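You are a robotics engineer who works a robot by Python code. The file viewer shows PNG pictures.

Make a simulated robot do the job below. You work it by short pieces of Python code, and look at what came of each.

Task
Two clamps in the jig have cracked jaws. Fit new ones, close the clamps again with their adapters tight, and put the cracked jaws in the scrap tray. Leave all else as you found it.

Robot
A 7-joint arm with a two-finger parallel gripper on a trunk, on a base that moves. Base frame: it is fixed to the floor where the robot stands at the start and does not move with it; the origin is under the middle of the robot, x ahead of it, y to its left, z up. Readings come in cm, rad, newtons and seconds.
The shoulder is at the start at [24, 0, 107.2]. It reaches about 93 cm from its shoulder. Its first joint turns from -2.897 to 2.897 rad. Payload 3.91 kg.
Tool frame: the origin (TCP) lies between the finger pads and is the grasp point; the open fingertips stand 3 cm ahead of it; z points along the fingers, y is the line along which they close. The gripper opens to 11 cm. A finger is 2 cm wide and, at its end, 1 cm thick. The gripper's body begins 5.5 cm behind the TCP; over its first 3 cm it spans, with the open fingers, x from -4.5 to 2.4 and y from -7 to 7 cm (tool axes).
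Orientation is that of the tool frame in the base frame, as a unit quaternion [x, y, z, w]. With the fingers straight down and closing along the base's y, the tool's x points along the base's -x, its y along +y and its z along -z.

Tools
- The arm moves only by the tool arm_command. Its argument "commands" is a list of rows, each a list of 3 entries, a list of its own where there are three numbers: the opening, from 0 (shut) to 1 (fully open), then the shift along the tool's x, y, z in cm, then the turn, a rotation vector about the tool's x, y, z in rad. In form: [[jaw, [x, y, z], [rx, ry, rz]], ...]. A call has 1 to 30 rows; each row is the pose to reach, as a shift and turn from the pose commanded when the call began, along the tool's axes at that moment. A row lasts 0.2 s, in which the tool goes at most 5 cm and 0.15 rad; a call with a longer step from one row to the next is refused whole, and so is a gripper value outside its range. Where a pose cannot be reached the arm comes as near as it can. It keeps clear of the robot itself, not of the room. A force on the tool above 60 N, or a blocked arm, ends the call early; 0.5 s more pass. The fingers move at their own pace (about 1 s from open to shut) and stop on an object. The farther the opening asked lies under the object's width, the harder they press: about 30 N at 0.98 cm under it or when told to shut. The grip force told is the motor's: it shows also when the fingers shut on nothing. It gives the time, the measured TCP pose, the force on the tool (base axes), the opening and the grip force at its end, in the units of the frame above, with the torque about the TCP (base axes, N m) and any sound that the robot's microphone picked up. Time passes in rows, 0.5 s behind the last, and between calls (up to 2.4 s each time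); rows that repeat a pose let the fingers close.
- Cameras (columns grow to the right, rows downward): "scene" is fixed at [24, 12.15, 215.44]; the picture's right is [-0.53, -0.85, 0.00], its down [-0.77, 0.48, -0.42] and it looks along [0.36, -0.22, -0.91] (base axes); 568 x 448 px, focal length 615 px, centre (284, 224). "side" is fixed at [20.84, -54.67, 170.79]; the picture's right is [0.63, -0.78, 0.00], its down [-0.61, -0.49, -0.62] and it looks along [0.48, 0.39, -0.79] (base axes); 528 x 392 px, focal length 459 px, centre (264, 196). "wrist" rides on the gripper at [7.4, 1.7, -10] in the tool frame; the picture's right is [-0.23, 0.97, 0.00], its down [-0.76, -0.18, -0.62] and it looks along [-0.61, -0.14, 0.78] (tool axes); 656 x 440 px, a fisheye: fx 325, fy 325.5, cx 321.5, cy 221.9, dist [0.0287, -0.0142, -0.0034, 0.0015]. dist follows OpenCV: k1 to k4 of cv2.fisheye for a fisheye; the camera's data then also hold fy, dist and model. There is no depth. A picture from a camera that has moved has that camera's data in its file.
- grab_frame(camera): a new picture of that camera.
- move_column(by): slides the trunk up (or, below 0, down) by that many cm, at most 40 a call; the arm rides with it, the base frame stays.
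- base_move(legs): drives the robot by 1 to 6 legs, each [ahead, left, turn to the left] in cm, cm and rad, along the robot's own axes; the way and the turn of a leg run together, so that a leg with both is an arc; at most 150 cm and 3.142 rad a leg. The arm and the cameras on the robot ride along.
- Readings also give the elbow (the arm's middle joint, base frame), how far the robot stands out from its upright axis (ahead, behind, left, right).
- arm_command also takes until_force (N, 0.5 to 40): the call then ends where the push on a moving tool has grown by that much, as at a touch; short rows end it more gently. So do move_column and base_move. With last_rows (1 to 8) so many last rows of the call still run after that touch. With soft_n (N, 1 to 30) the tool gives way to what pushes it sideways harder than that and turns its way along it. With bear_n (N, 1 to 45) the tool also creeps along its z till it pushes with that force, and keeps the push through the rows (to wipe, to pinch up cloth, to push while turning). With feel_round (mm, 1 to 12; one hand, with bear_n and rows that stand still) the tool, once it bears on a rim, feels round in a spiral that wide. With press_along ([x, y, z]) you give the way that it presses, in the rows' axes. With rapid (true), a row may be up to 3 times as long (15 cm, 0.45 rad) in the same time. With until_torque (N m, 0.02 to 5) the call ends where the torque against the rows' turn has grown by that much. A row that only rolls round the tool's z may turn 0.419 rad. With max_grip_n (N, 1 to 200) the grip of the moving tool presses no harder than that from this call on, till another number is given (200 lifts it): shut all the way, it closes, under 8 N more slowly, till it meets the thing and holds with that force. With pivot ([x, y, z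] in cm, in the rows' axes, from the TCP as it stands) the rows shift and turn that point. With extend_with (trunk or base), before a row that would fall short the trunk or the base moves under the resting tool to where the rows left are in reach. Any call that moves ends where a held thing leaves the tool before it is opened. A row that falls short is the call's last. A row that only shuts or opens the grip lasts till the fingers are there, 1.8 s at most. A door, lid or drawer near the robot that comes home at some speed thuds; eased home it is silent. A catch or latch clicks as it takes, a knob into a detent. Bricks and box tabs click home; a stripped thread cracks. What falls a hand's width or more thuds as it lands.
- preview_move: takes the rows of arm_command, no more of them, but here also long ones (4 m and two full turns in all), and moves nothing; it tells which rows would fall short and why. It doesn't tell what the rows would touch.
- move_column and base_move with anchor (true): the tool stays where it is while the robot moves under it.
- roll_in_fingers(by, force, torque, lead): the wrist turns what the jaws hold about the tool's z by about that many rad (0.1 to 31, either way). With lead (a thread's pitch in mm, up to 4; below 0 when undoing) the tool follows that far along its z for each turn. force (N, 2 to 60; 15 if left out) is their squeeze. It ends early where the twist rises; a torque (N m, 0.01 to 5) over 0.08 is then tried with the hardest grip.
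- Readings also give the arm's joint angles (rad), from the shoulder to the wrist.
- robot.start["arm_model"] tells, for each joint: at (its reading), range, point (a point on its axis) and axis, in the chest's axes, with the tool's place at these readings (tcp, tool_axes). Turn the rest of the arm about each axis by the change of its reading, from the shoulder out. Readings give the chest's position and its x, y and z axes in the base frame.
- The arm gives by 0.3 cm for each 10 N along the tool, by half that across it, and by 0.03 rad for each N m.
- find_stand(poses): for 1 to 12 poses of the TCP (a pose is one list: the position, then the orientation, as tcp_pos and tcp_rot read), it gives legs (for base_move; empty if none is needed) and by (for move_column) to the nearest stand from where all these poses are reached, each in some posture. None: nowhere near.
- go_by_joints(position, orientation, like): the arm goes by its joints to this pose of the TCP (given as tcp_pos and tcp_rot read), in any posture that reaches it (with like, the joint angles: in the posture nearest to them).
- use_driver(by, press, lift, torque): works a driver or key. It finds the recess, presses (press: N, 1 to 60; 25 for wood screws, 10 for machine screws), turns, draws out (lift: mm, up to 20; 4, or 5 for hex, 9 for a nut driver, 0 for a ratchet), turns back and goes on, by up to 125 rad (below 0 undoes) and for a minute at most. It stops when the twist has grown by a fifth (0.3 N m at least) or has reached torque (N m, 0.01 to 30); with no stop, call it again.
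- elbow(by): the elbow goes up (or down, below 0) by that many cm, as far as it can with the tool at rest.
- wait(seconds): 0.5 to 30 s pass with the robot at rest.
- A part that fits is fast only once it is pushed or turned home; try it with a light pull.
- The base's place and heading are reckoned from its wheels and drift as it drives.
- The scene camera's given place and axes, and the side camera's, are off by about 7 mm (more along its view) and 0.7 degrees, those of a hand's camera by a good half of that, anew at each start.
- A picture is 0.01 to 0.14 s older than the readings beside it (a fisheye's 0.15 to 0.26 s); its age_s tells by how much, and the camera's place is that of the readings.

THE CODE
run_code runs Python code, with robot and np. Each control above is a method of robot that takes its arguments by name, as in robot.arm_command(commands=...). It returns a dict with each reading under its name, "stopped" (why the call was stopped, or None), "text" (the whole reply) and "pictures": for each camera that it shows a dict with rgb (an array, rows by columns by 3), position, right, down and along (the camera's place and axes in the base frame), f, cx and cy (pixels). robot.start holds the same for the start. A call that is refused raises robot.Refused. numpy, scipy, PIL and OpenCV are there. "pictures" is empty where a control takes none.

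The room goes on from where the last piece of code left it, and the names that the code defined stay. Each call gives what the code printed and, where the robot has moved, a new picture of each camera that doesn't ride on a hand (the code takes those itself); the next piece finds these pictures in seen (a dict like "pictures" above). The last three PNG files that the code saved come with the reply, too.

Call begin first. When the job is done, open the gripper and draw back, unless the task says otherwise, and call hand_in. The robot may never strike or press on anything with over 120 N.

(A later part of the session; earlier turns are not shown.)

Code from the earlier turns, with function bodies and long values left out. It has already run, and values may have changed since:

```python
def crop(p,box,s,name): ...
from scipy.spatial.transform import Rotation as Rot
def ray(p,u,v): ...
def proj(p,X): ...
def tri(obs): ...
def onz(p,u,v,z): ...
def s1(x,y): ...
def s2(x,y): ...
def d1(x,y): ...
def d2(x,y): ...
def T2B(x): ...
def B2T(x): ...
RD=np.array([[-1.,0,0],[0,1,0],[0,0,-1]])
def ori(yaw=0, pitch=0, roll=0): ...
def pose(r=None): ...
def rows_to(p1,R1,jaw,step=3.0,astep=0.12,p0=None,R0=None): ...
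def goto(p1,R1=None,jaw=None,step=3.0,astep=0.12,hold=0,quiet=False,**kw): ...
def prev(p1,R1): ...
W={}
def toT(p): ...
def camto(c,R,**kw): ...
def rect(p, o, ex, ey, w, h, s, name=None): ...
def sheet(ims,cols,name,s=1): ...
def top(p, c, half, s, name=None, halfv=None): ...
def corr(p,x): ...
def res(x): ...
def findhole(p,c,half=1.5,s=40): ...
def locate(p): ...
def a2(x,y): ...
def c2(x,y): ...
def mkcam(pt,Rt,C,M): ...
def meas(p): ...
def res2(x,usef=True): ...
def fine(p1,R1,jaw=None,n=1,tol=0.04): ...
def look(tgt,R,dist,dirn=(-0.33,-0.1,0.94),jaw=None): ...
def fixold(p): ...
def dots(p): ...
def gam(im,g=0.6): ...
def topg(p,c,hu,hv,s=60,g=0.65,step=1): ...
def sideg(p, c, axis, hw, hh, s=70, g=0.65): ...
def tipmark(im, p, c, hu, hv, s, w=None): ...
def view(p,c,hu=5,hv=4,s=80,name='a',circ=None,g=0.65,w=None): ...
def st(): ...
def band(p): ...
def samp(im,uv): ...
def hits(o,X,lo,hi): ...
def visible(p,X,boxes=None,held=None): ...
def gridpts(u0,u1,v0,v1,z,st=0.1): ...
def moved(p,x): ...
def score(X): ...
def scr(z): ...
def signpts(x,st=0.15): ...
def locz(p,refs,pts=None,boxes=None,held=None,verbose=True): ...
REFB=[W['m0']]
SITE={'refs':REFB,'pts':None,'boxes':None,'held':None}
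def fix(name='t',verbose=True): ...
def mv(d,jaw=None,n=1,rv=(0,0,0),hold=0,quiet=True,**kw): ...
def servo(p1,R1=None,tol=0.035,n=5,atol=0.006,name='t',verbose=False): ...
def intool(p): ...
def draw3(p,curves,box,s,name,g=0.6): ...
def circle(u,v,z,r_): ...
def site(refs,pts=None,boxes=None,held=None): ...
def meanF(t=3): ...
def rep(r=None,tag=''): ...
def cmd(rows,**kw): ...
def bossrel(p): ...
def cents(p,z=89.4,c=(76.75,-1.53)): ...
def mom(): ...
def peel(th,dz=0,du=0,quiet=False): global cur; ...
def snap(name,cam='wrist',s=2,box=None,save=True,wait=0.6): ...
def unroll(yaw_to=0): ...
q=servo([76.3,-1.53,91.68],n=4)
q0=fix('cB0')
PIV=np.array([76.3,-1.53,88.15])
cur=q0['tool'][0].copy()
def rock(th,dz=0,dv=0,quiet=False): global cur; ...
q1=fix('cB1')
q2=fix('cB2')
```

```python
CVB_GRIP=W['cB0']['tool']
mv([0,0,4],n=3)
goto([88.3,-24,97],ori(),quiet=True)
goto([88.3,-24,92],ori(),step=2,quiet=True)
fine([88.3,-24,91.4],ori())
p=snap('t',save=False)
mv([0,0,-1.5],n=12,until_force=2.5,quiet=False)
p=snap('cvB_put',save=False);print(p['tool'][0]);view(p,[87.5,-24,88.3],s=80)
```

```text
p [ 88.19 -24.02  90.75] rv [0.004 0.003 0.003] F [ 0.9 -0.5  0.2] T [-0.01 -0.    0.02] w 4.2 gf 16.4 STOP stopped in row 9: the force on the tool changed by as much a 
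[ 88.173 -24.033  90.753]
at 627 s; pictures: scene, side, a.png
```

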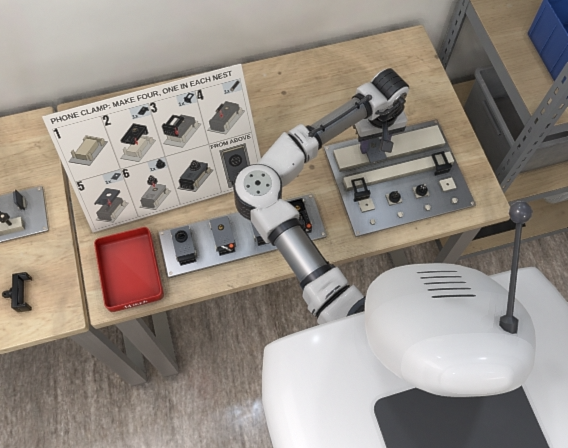

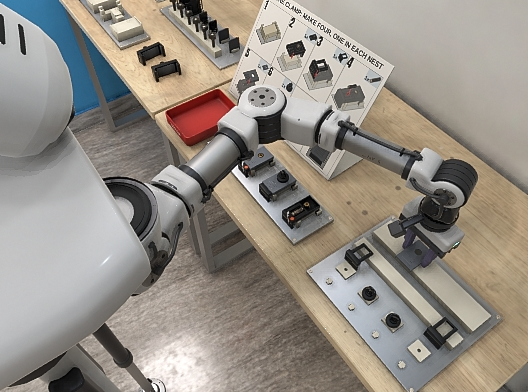

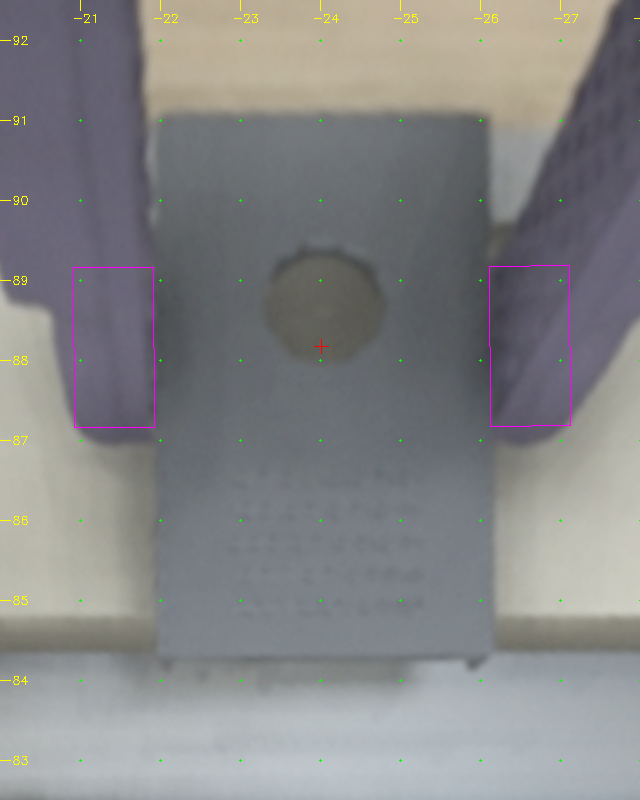

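```python
cmd([[0.48,[0,0,0],[0,0,0]]]*2);rep()
p=snap('cvB_open',save=False)
mv([0,0,3],n=2);snap('cvB_up',save=False);mv([0,0,4],n=2)
goto([79,-3,98],ori(),jaw=0.7,quiet=True)
site(REFB)
goto([79.5,-3.2,93.5],ori(),quiet=True);q1=fix('in1')
goto([76,-1.5,93.5],ori(),quiet=True);q2=fix('in2')
sheet([view(x,[75.3,-1.5,89.0],hu=4.5,hv=3,s=120,name=None,g=0.45) for x in(q1,q2)],2,'a')
```

```text
p [ 88.19 -24.02  90.74] rv [0.004 0.003 0.003] Fm [0.2 0.2 0.2] T [ 0.   -0.01 -0.01] w 5.27 gf 0.1  
loc [79.181 -3.083 93.711] [0.006 0.003 0.002] d [-0.084  0.104 -0.073] n 23039 cc 0.91
loc [76.112 -1.413 93.559] [ 0.004 -0.003 -0.001] d [-0.119  0.052  0.062] n 24104 cc 0.97
at 636 s; pictures: scene, side, a.png
```

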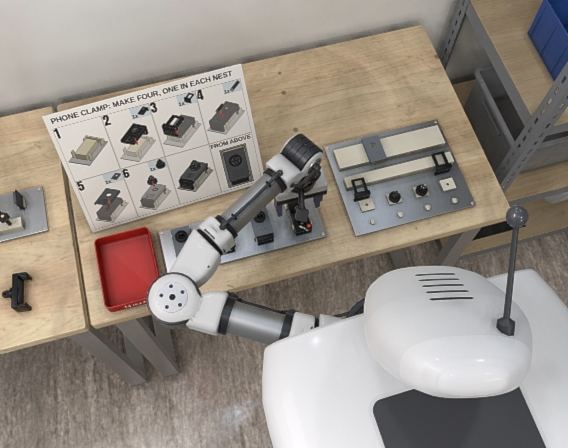

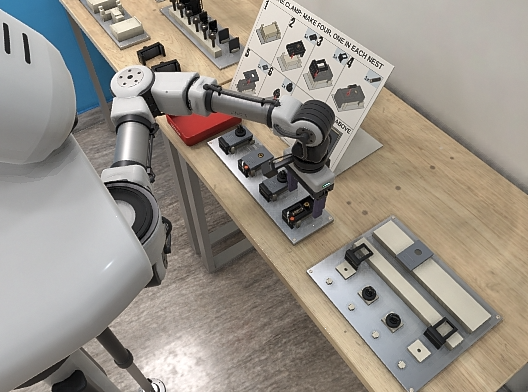

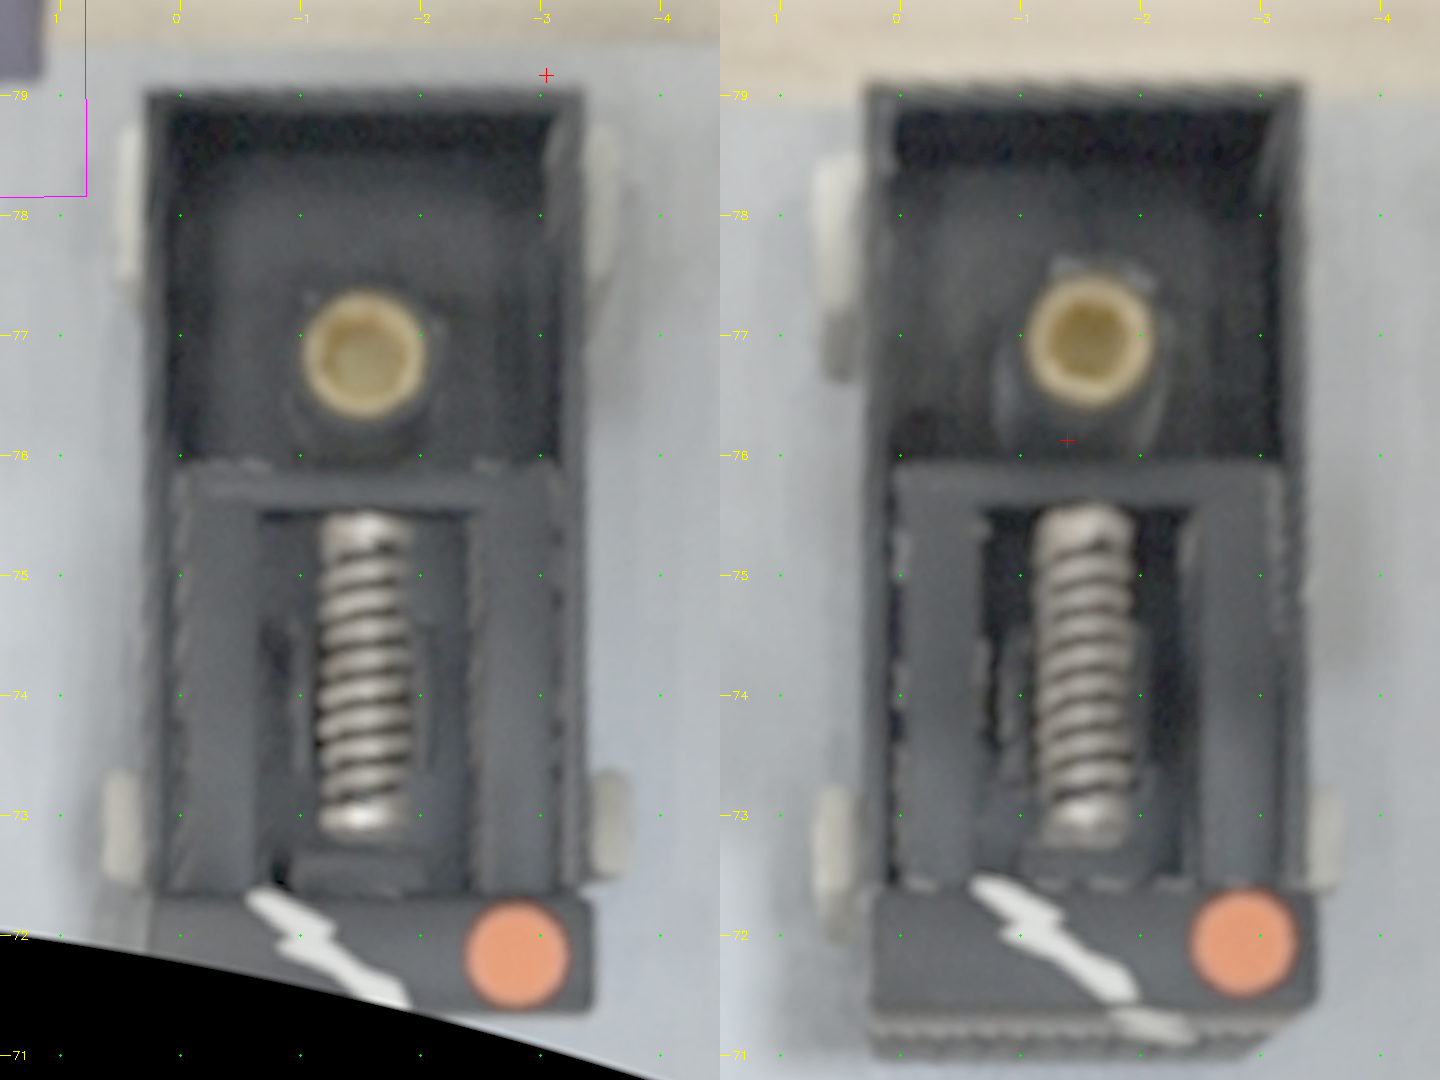

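```python
goto([71.25,-1.57,93.5],ori(),jaw=0.45,quiet=True)
q=servo([71.25,-1.57,93.2],n=2,name='jB_above')
mv([0,0,-2.3],n=8,until_force=3)
q=servo([71.25,-1.57,90.9],n=4,name='jB_pre')
view(q,[74.5,-1.5,89.25],hu=5,hv=3.5,s=100,name='a',g=0.45)
```

```text
servo 2 [71.157 -1.576 93.205] [-0.001  0.001  0.004] cc 0.82
servo 2 [71.241 -1.594 90.912] [-0.003  0.005  0.   ] cc 0.83
at 645 s; pictures: scene, side, a.png
```

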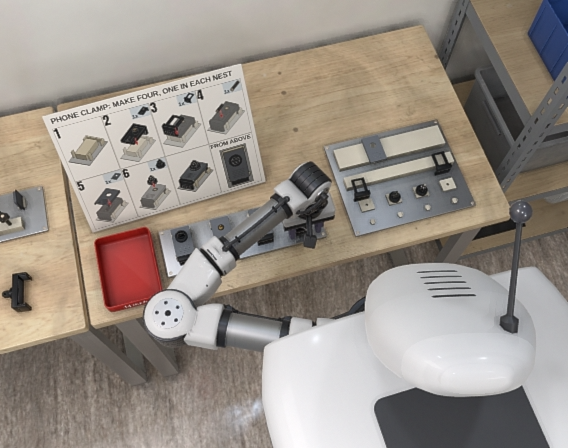

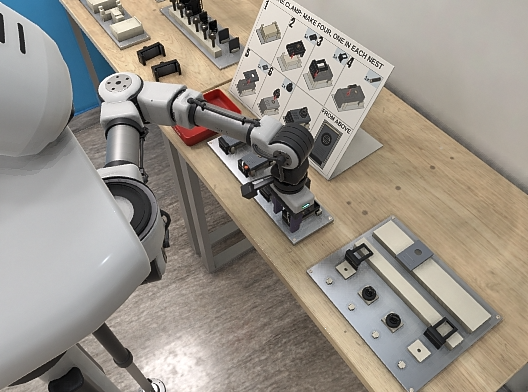

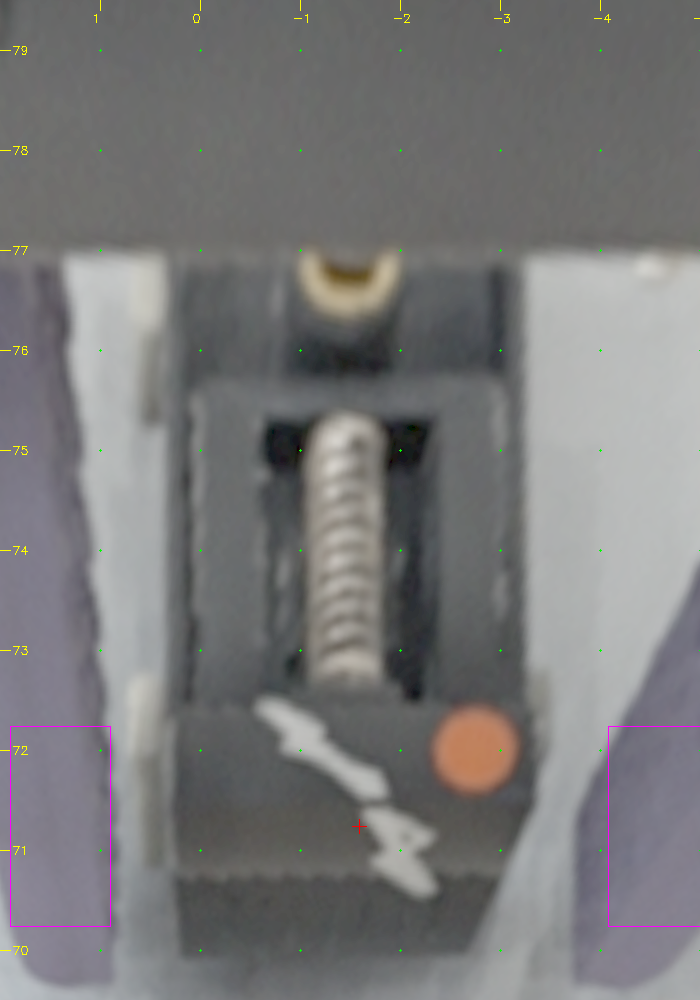

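```python
REFJB=[W['jB_pre']];site(REFJB)
mv([0.03,0.05,0])
cmd([[0.0,[0,0,0],[0,0,0]]]*3,max_grip_n=15);rep()
HELD_J=((-4.9,-2,1.3),(0.3,2,4.6));SITE['held']=HELD_J
q0=fix('jB0')
mv([0,0,0.3],n=4,until_force=2,quiet=False);q1=fix('jB1');print(meanF(2))
sheet([draw3(x,[],(240,110,420,290),4,None,g=0.45) for x in(q0,q1)],2,'b')
```

```text
p [71.28 -1.65 90.93] rv [ 0.012  0.014 -0.003] Fm [0.1 0.1 0.1] T [-0.01  0.01  0.  ] w 3.76 gf 13.9  
loc [71.258 -1.608 90.913] [0.    0.013 0.   ] d [ 0.048  0.142 -0.004] n 14674 cc 0.98
 p [71.21 -1.68 91.21] rv [ 0.012  0.014 -0.001] F [-0.7 -0.5  0.2] T [-0.03  0.   -0.03] w 3.76 gf 14.2  
loc [71.261 -1.563 91.16 ] [0.    0.013 0.   ] d [ 0.025  0.089 -0.067] n 14722 cc 0.98
[-0.115  0.101  0.11 ]
at 651 s; pictures: scene, side, b.png
```

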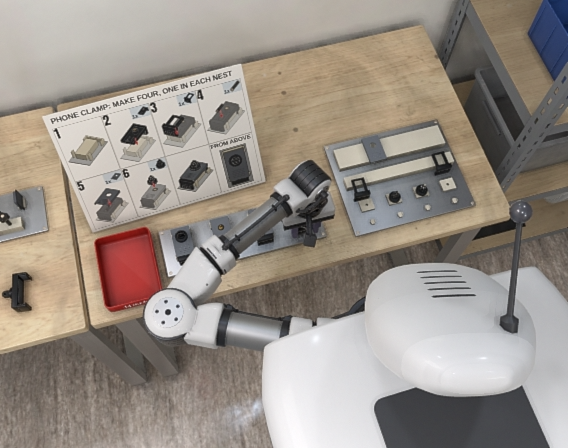

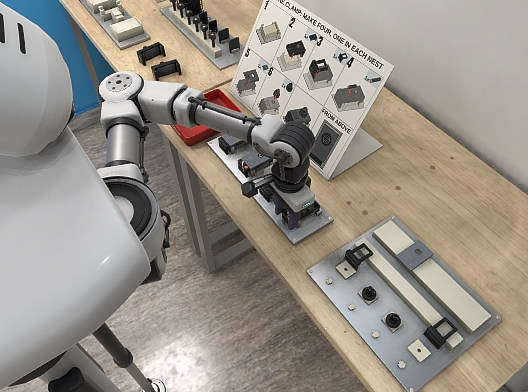

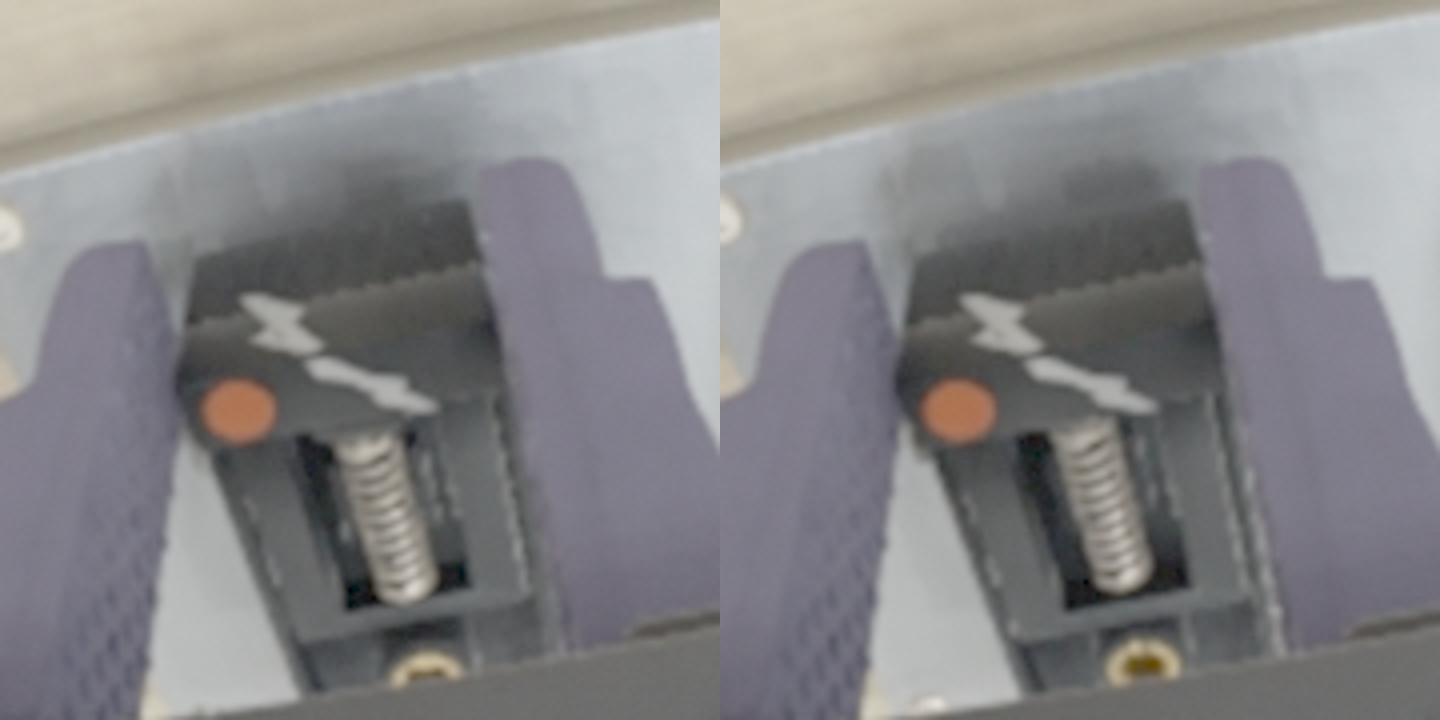

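```python
mv([0,0,0.4],n=4,until_force=2,quiet=False);q2=fix('jB2')
mv([0,0,0.6],n=4,until_force=2,quiet=False);q3=fix('jB3')
mv([-0.1,0,2.2],n=8,until_force=2,quiet=False);q4=fix('jB4')
sheet([draw3(x,[],(240,90,420,290),3,None,g=0.45) for x in(q2,q3,q4)],3,'b')
```

```text
p [71.18 -1.69 91.56] rv [ 0.012  0.014 -0.001] F [-0.3  0.5  0.2] T [ 0.03 -0.   -0.02] w 3.76 gf 14.1  
loc [71.267 -1.567 91.571] [0.    0.013 0.001] d [0.052 0.172 0.005] n 14722 cc 0.97
 p [71.25 -1.82 92.27] rv [ 0.014  0.014 -0.001] F [-0.4 -0.   0.2] T [0.02 0.01 0.02] w 3.76 gf 14.2  
loc [71.264 -1.572 92.216] [0.001 0.014 0.001] d [ 0.05   0.208 -0.075] n 14722 cc 0.96
 p [70.92 -1.77 94.38] rv [ 0.014  0.014 -0.001] F [ 0.   0.5 -0.1] T [ 0.    0.02 -0.03] w 3.76 gf 13.9  
loc [71.172 -1.586 94.281] [0.002 0.014 0.   ] d [ 0.164  0.17  -0.088] n 14722 cc 0.91
at 657 s; pictures: scene, side, b.png
```

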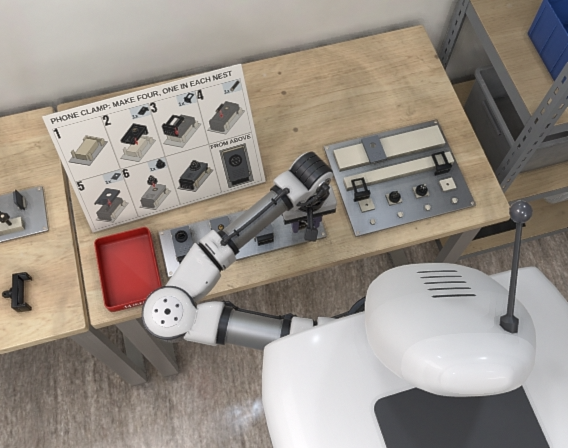

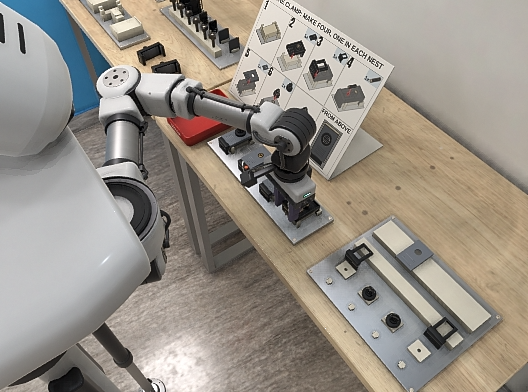

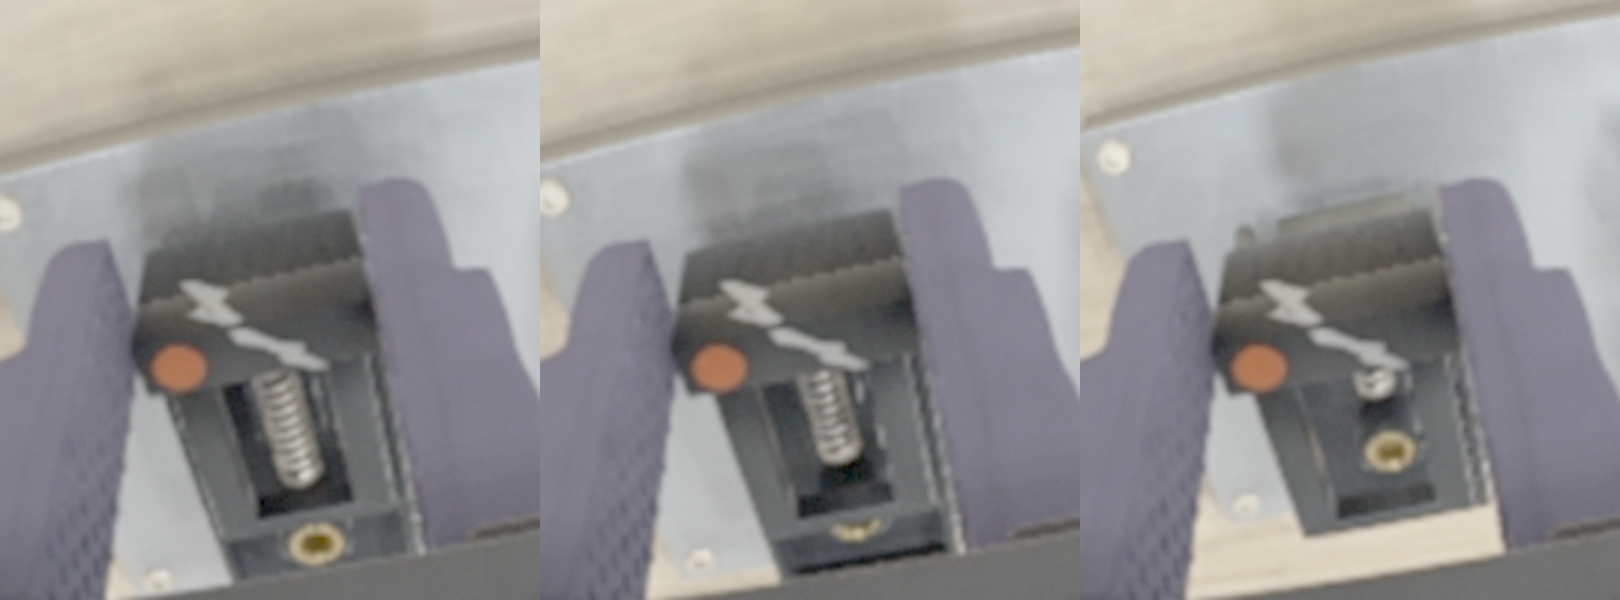

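```python
RJ=W['jB0']['tcp'][1];print(Rot.from_matrix(RJ@RD.T).as_rotvec())
mv([0,0,3.5],n=2)
goto([77.95,-24.75,97.5],RJ,quiet=True)
goto([77.95,-24.75,93],RJ,quiet=True,step=2)
fine([77.95,-24.75,91.3],RJ)
p=snap('oldB_hand',save=False);print(p['tool'][0])
draw3(p,[],(220,70,440,300),4.5,'a',g=0.6)
```

```text
[ 0.012  0.014 -0.003]
[ 77.956 -24.77   91.467]
at 663 s; pictures: scene, side, a.png
```

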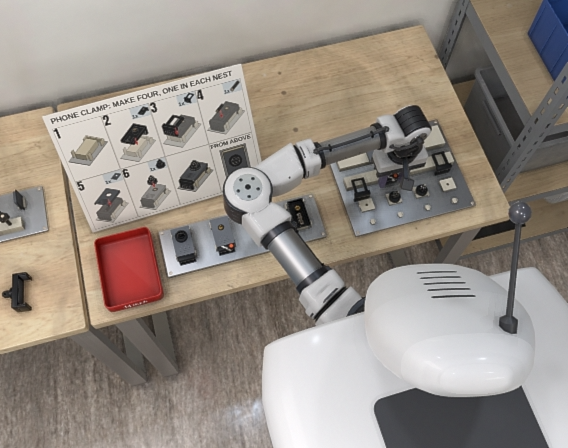

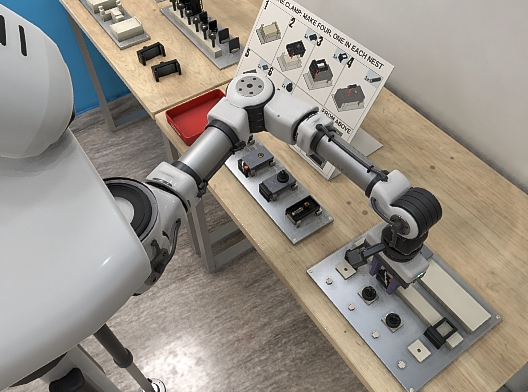

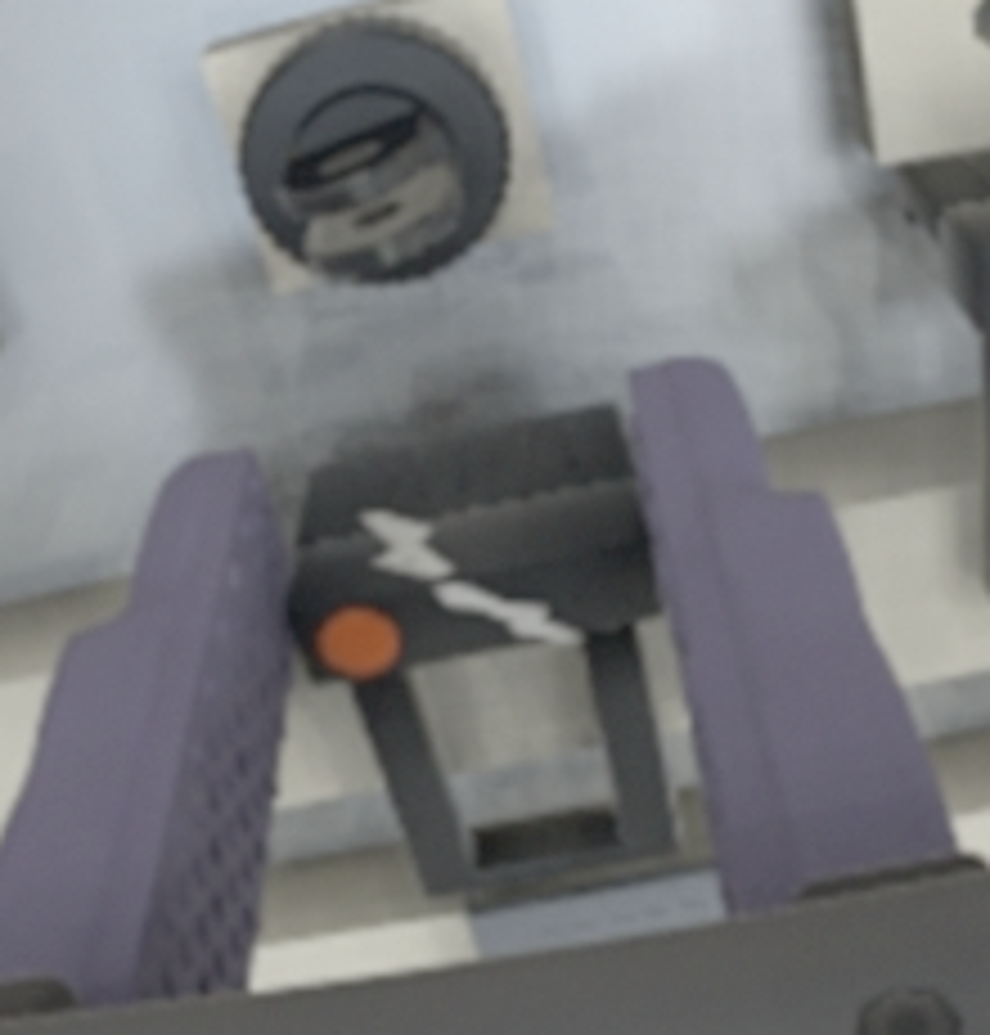

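```python
mv([0,0,-1.4],n=12,until_force=2,quiet=False)
p=snap('oldB_put',save=False);print(p['tool'][0])
cmd([[0.44,[0,0,0],[0,0,0]]]*2);rep()
p=snap('oldB_open',save=False)
mv([0,0,4.5],n=3)
goto([80,-38.3,95],ori(),jaw=0.6,quiet=True);p1=snap('nj0',save=False)
goto([84,-40,94],ori(),quiet=True);p2=snap('nj1',save=False)
sheet([view(p,[80,-24.75,88.75],hu=4,hv=3,s=90,name=None)]+[view(x,[80,-38.3,88.75],hu=4,hv=3,s=90,name=None) for x in(p1,p2)],3,'a')
```

```text
p [ 77.86 -24.71  90.47] rv [ 0.013  0.008 -0.009] F [ 0.5 -0.3  1.3] T [-0.    0.01 -0.01] w 3.76 gf 14.2 STOP stopped in row 10: the force on the tool changed by as much  
[ 77.888 -24.682  90.489]
 p [ 77.87 -24.69  90.47] rv [ 0.002  0.01  -0.009] Fm [-0.2 -0.1  0.2] T [-0.04  0.03 -0.03] w 4.85 gf 0.1
at 672 s; pictures: scene, side, a.png
```

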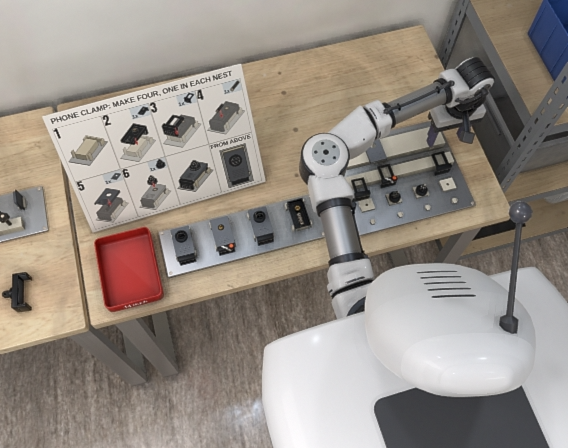

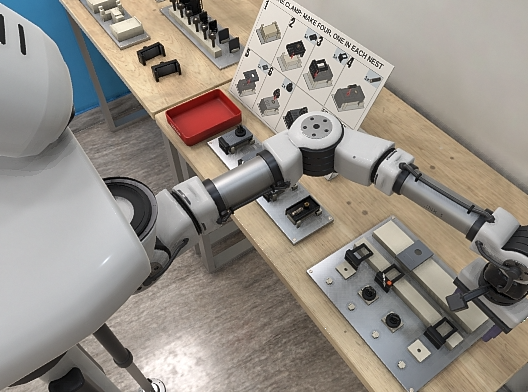

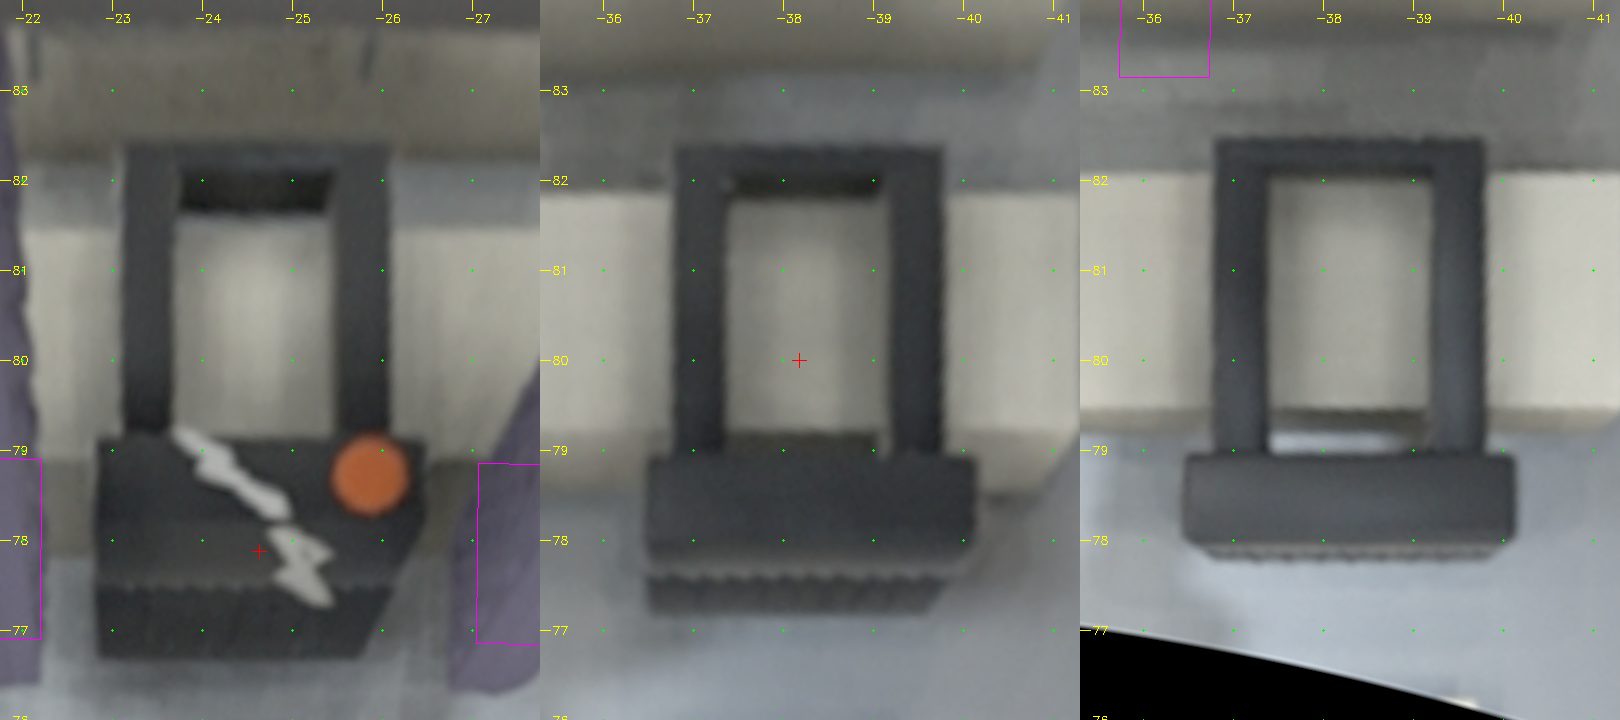

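```python
goto([77.8,-38.3,94],ori(),jaw=0.45,quiet=True)
fine([77.8,-38.3,93],ori())
mv([0,0,-2.45],n=8,until_force=2.5)
p=snap('nj2',save=False);print(p['tool'][0],Rot.from_matrix(p['tool'][1]@RD.T).as_rotvec())
def hview(p,z=-1.72,s=110,g=0.6):return view(intool(p),[2,0,z],hu=3.5,hv=2.6,s=s,name=None,g=g)
sheet([hview(W['oldB_hand']),hview(W['oldB_open']),hview(p)],3,'a')
```

```text
[ 78.071 -38.348  90.668] [-0.007 -0.003 -0.003]
at 677 s; pictures: scene, side, a.png
```

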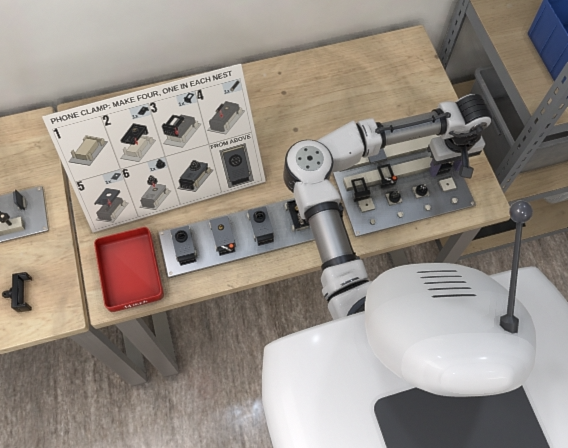

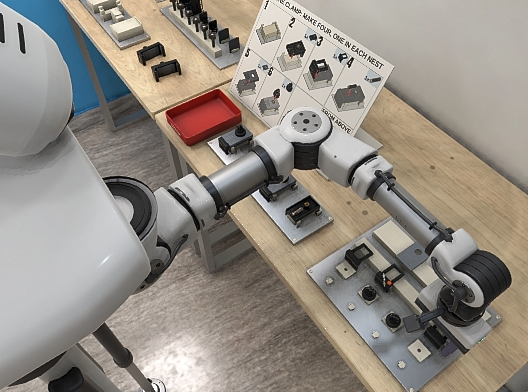

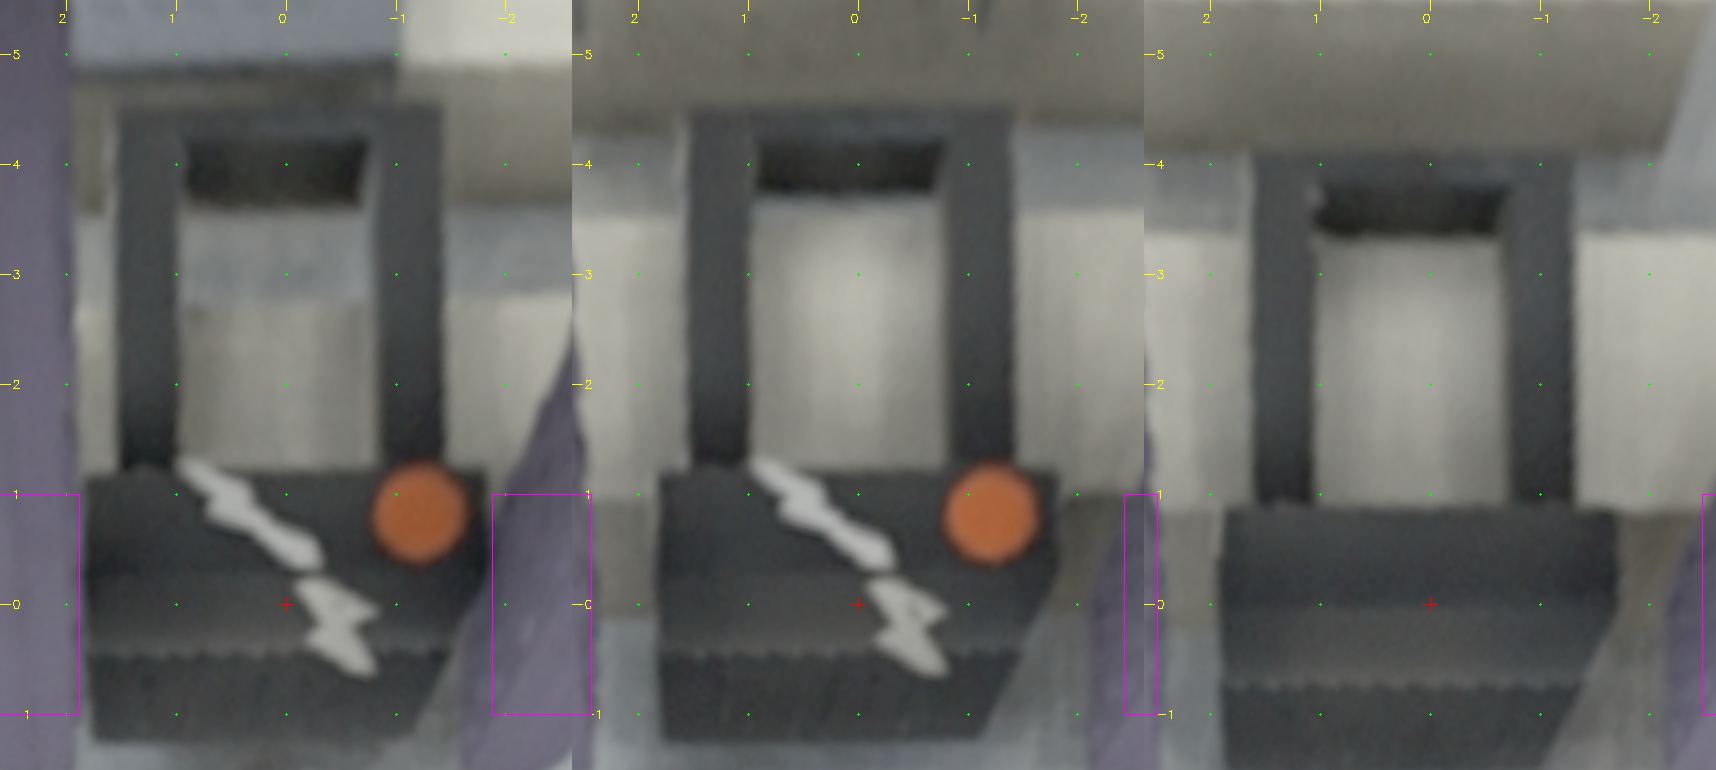

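```python
mv([-0.22,0.1,-0.17],rv=[0.006,0.002,0.002])
p=snap('nj3',save=False);print(p['tool'][0],Rot.from_matrix(p['tool'][1]@RD.T).as_rotvec())
cmd([[0.0,[0,0,0],[0,0,0]]]*3,max_grip_n=20);rep()
p1=snap('nj4',save=False)
mv([0,0,0.9],n=4,until_force=2.5,quiet=False)
p2=snap('newB_hand',save=False)
sheet([hview(W['oldB_hand']),hview(p1),hview(p2)],3,'a')
```

```text
[ 77.768 -38.241  90.452] [-0.001  0.     0.002]
 p [ 77.74 -38.2   90.49] rv [-0.002 -0.     0.001] Fm [ 0.1 -0.2 -0.1] T [-0.02  0.02  0.05] w 3.73 gf 17.6  
 p [ 77.68 -38.2   91.31] rv [0.    0.    0.003] F [-0.1 -0.  -0.7] T [-0.01 -0.   -0.03] w 3.73 gf 17.1
at 682 s; pictures: scene, side, a.png
```

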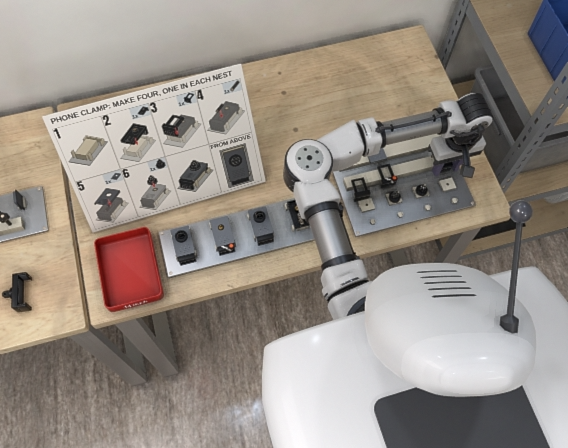

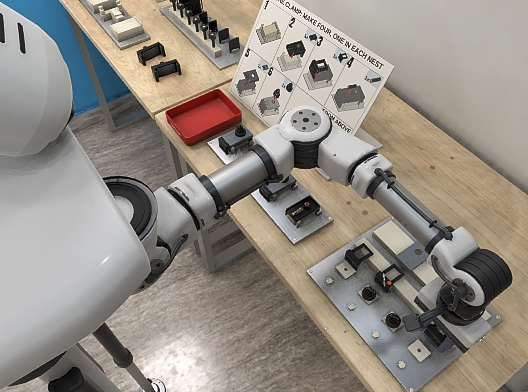

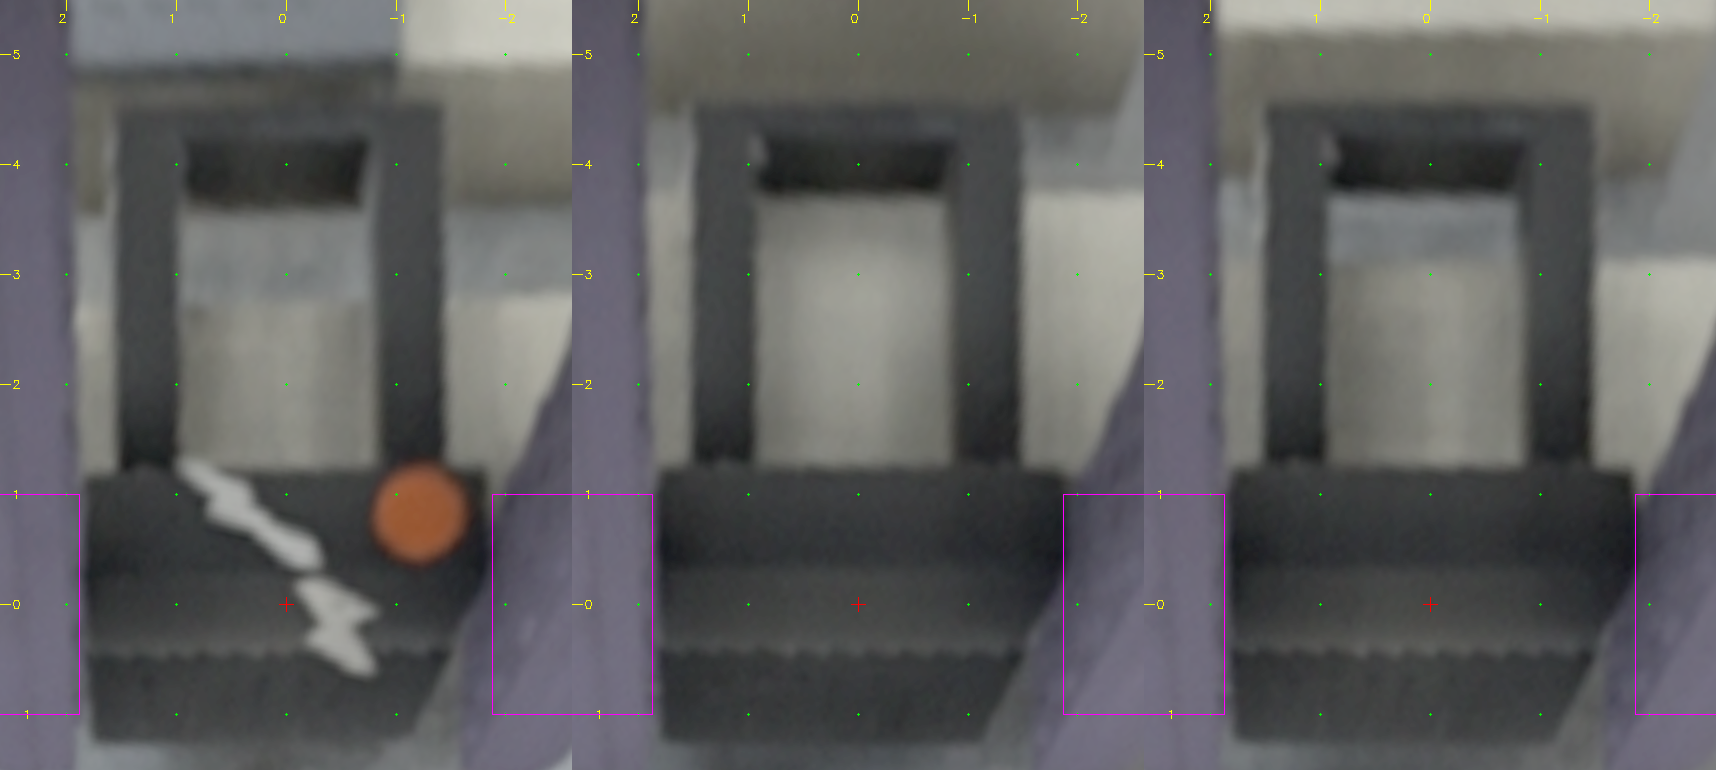

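```python
mv([0,0,6],n=3)
goto([73,-20,98],ori(),quiet=True)
goto([71.0,-1.55,97],ori(),quiet=True)
for k in('jB0','jB1','jB2','jB3','jB4'):W[k]['held']=HELD_J
site([W['jB_pre'],W['jB3']],held=HELD_J)
RL=Rot.from_rotvec([-0.012,-0.001,0]).as_matrix()@RD
goto([71.0,-1.55,94.5],ori(),quiet=True)
q=servo([71.05,-1.50,94.3],RL,n=2);rep()
mv([0,0,-2.1],n=8,until_force=2)
q=servo([71.22,-1.50,92.2],RL,n=4,name='nB3');rep()
def bview(p,z=89.15,s=130,c=(74.6,-1.5)):return view(p,[c[0],c[1],z],hu=3.2,hv=2.3,s=s,name=None,g=0.45)
sheet([bview(W['jB3']),bview(q)],2,'a')
```

```text
servo 2 [71.006 -1.486 94.259] [ 0.001  0.002 -0.002] cc 0.93
 p [70.91 -1.59 94.4 ] rv [-0.002 -0.    -0.003] Fm [-0.1  0.1  0. ] T [-0.05 -0.01  0.03] w 3.73 gf 17.3  
servo 1 [71.232 -1.477 92.21 ] [ 0.001  0.002 -0.001] cc 0.97
 p [71.2  -1.52 92.25] rv [-0.002 -0.    -0.003] Fm [ 0.2  0.2 -0.6] T [ 0.03 -0.   -0.01] w 3.73 gf 17.8
at 695 s; pictures: scene, side, a.png
```

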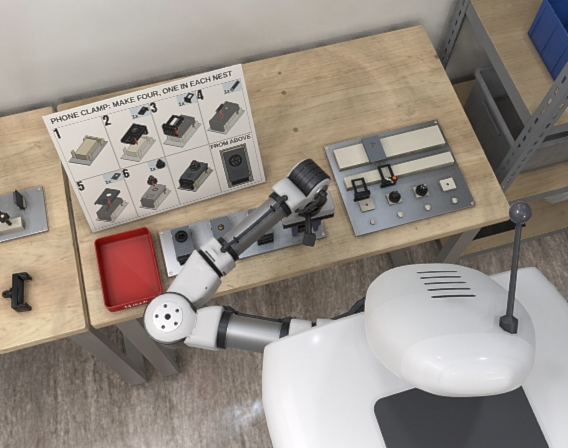

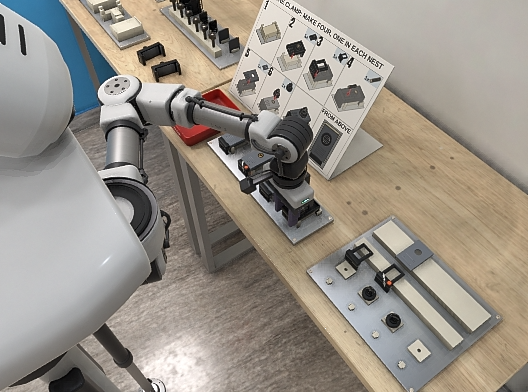

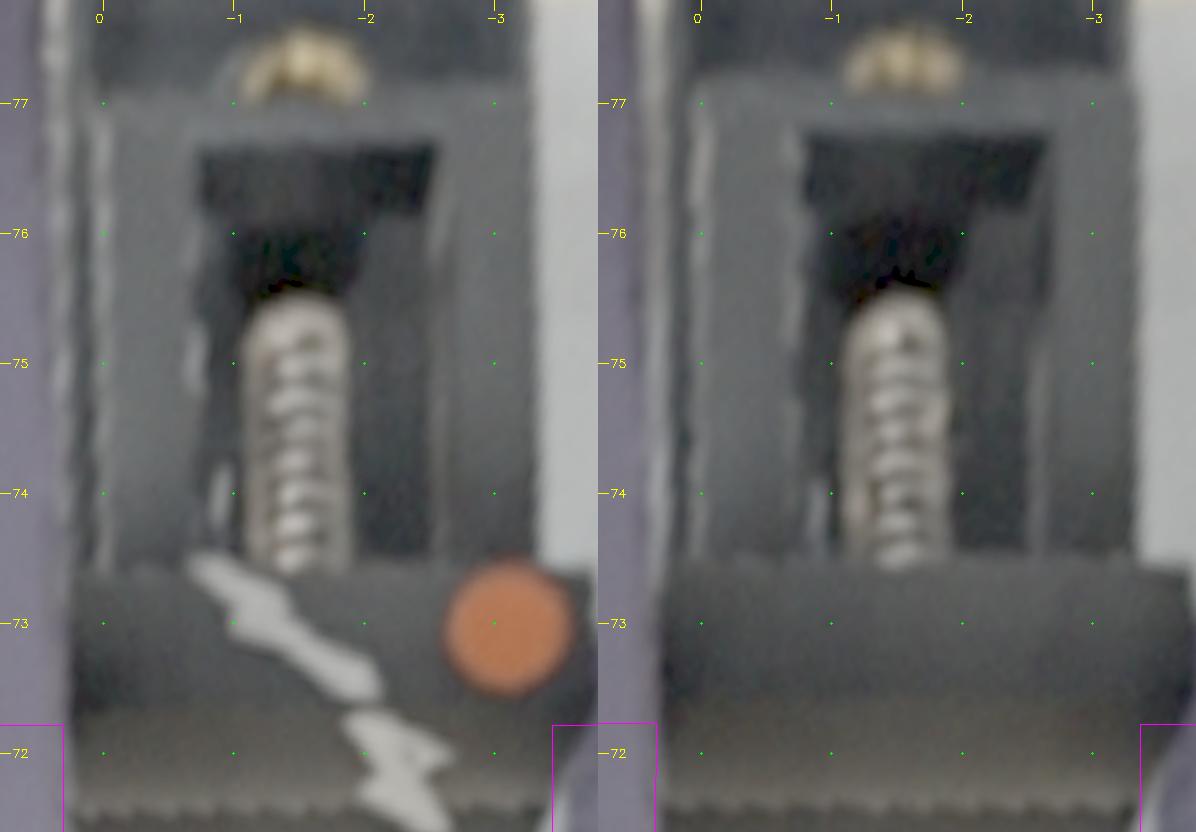

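```python
mv([0,0,-0.55],n=4,until_force=2,quiet=False);q1=fix('nB2')
mv([0,0,-1.0],n=10,until_force=2,quiet=False);q2=fix('nB1');rep()
sheet([bview(W['jB0']),bview(q1),bview(q2)],3,'a')
```

```text
p [71.21 -1.53 91.81] rv [-0.002 -0.    -0.003] F [ 0.6 -0.9 -0.9] T [-0.01 -0.03 -0.01] w 3.73 gf 17.6  
loc [71.225 -1.481 91.711] [-0.011  0.    -0.001] d [ 0.064  0.142 -0.079] n 25000 cc 0.97
 p [71.12 -1.67 90.87] rv [-0.002 -0.    -0.003] F [ 0.9  0.2 -0.6] T [-0.01  0.02  0.01] w 3.73 gf 17.3  
loc [71.221 -1.532 90.883] [-0.012  0.001 -0.002] d [ 0.036  0.19  -0.01 ] n 25000 cc 0.97
 p [71.12 -1.67 90.87] rv [-0.002 -0.    -0.003] Fm [ 0.2  0.2 -0.3] T [-0.02 -0.03  0.  ] w 3.73 gf 17.6
at 699 s; pictures: scene, side, a.png
```

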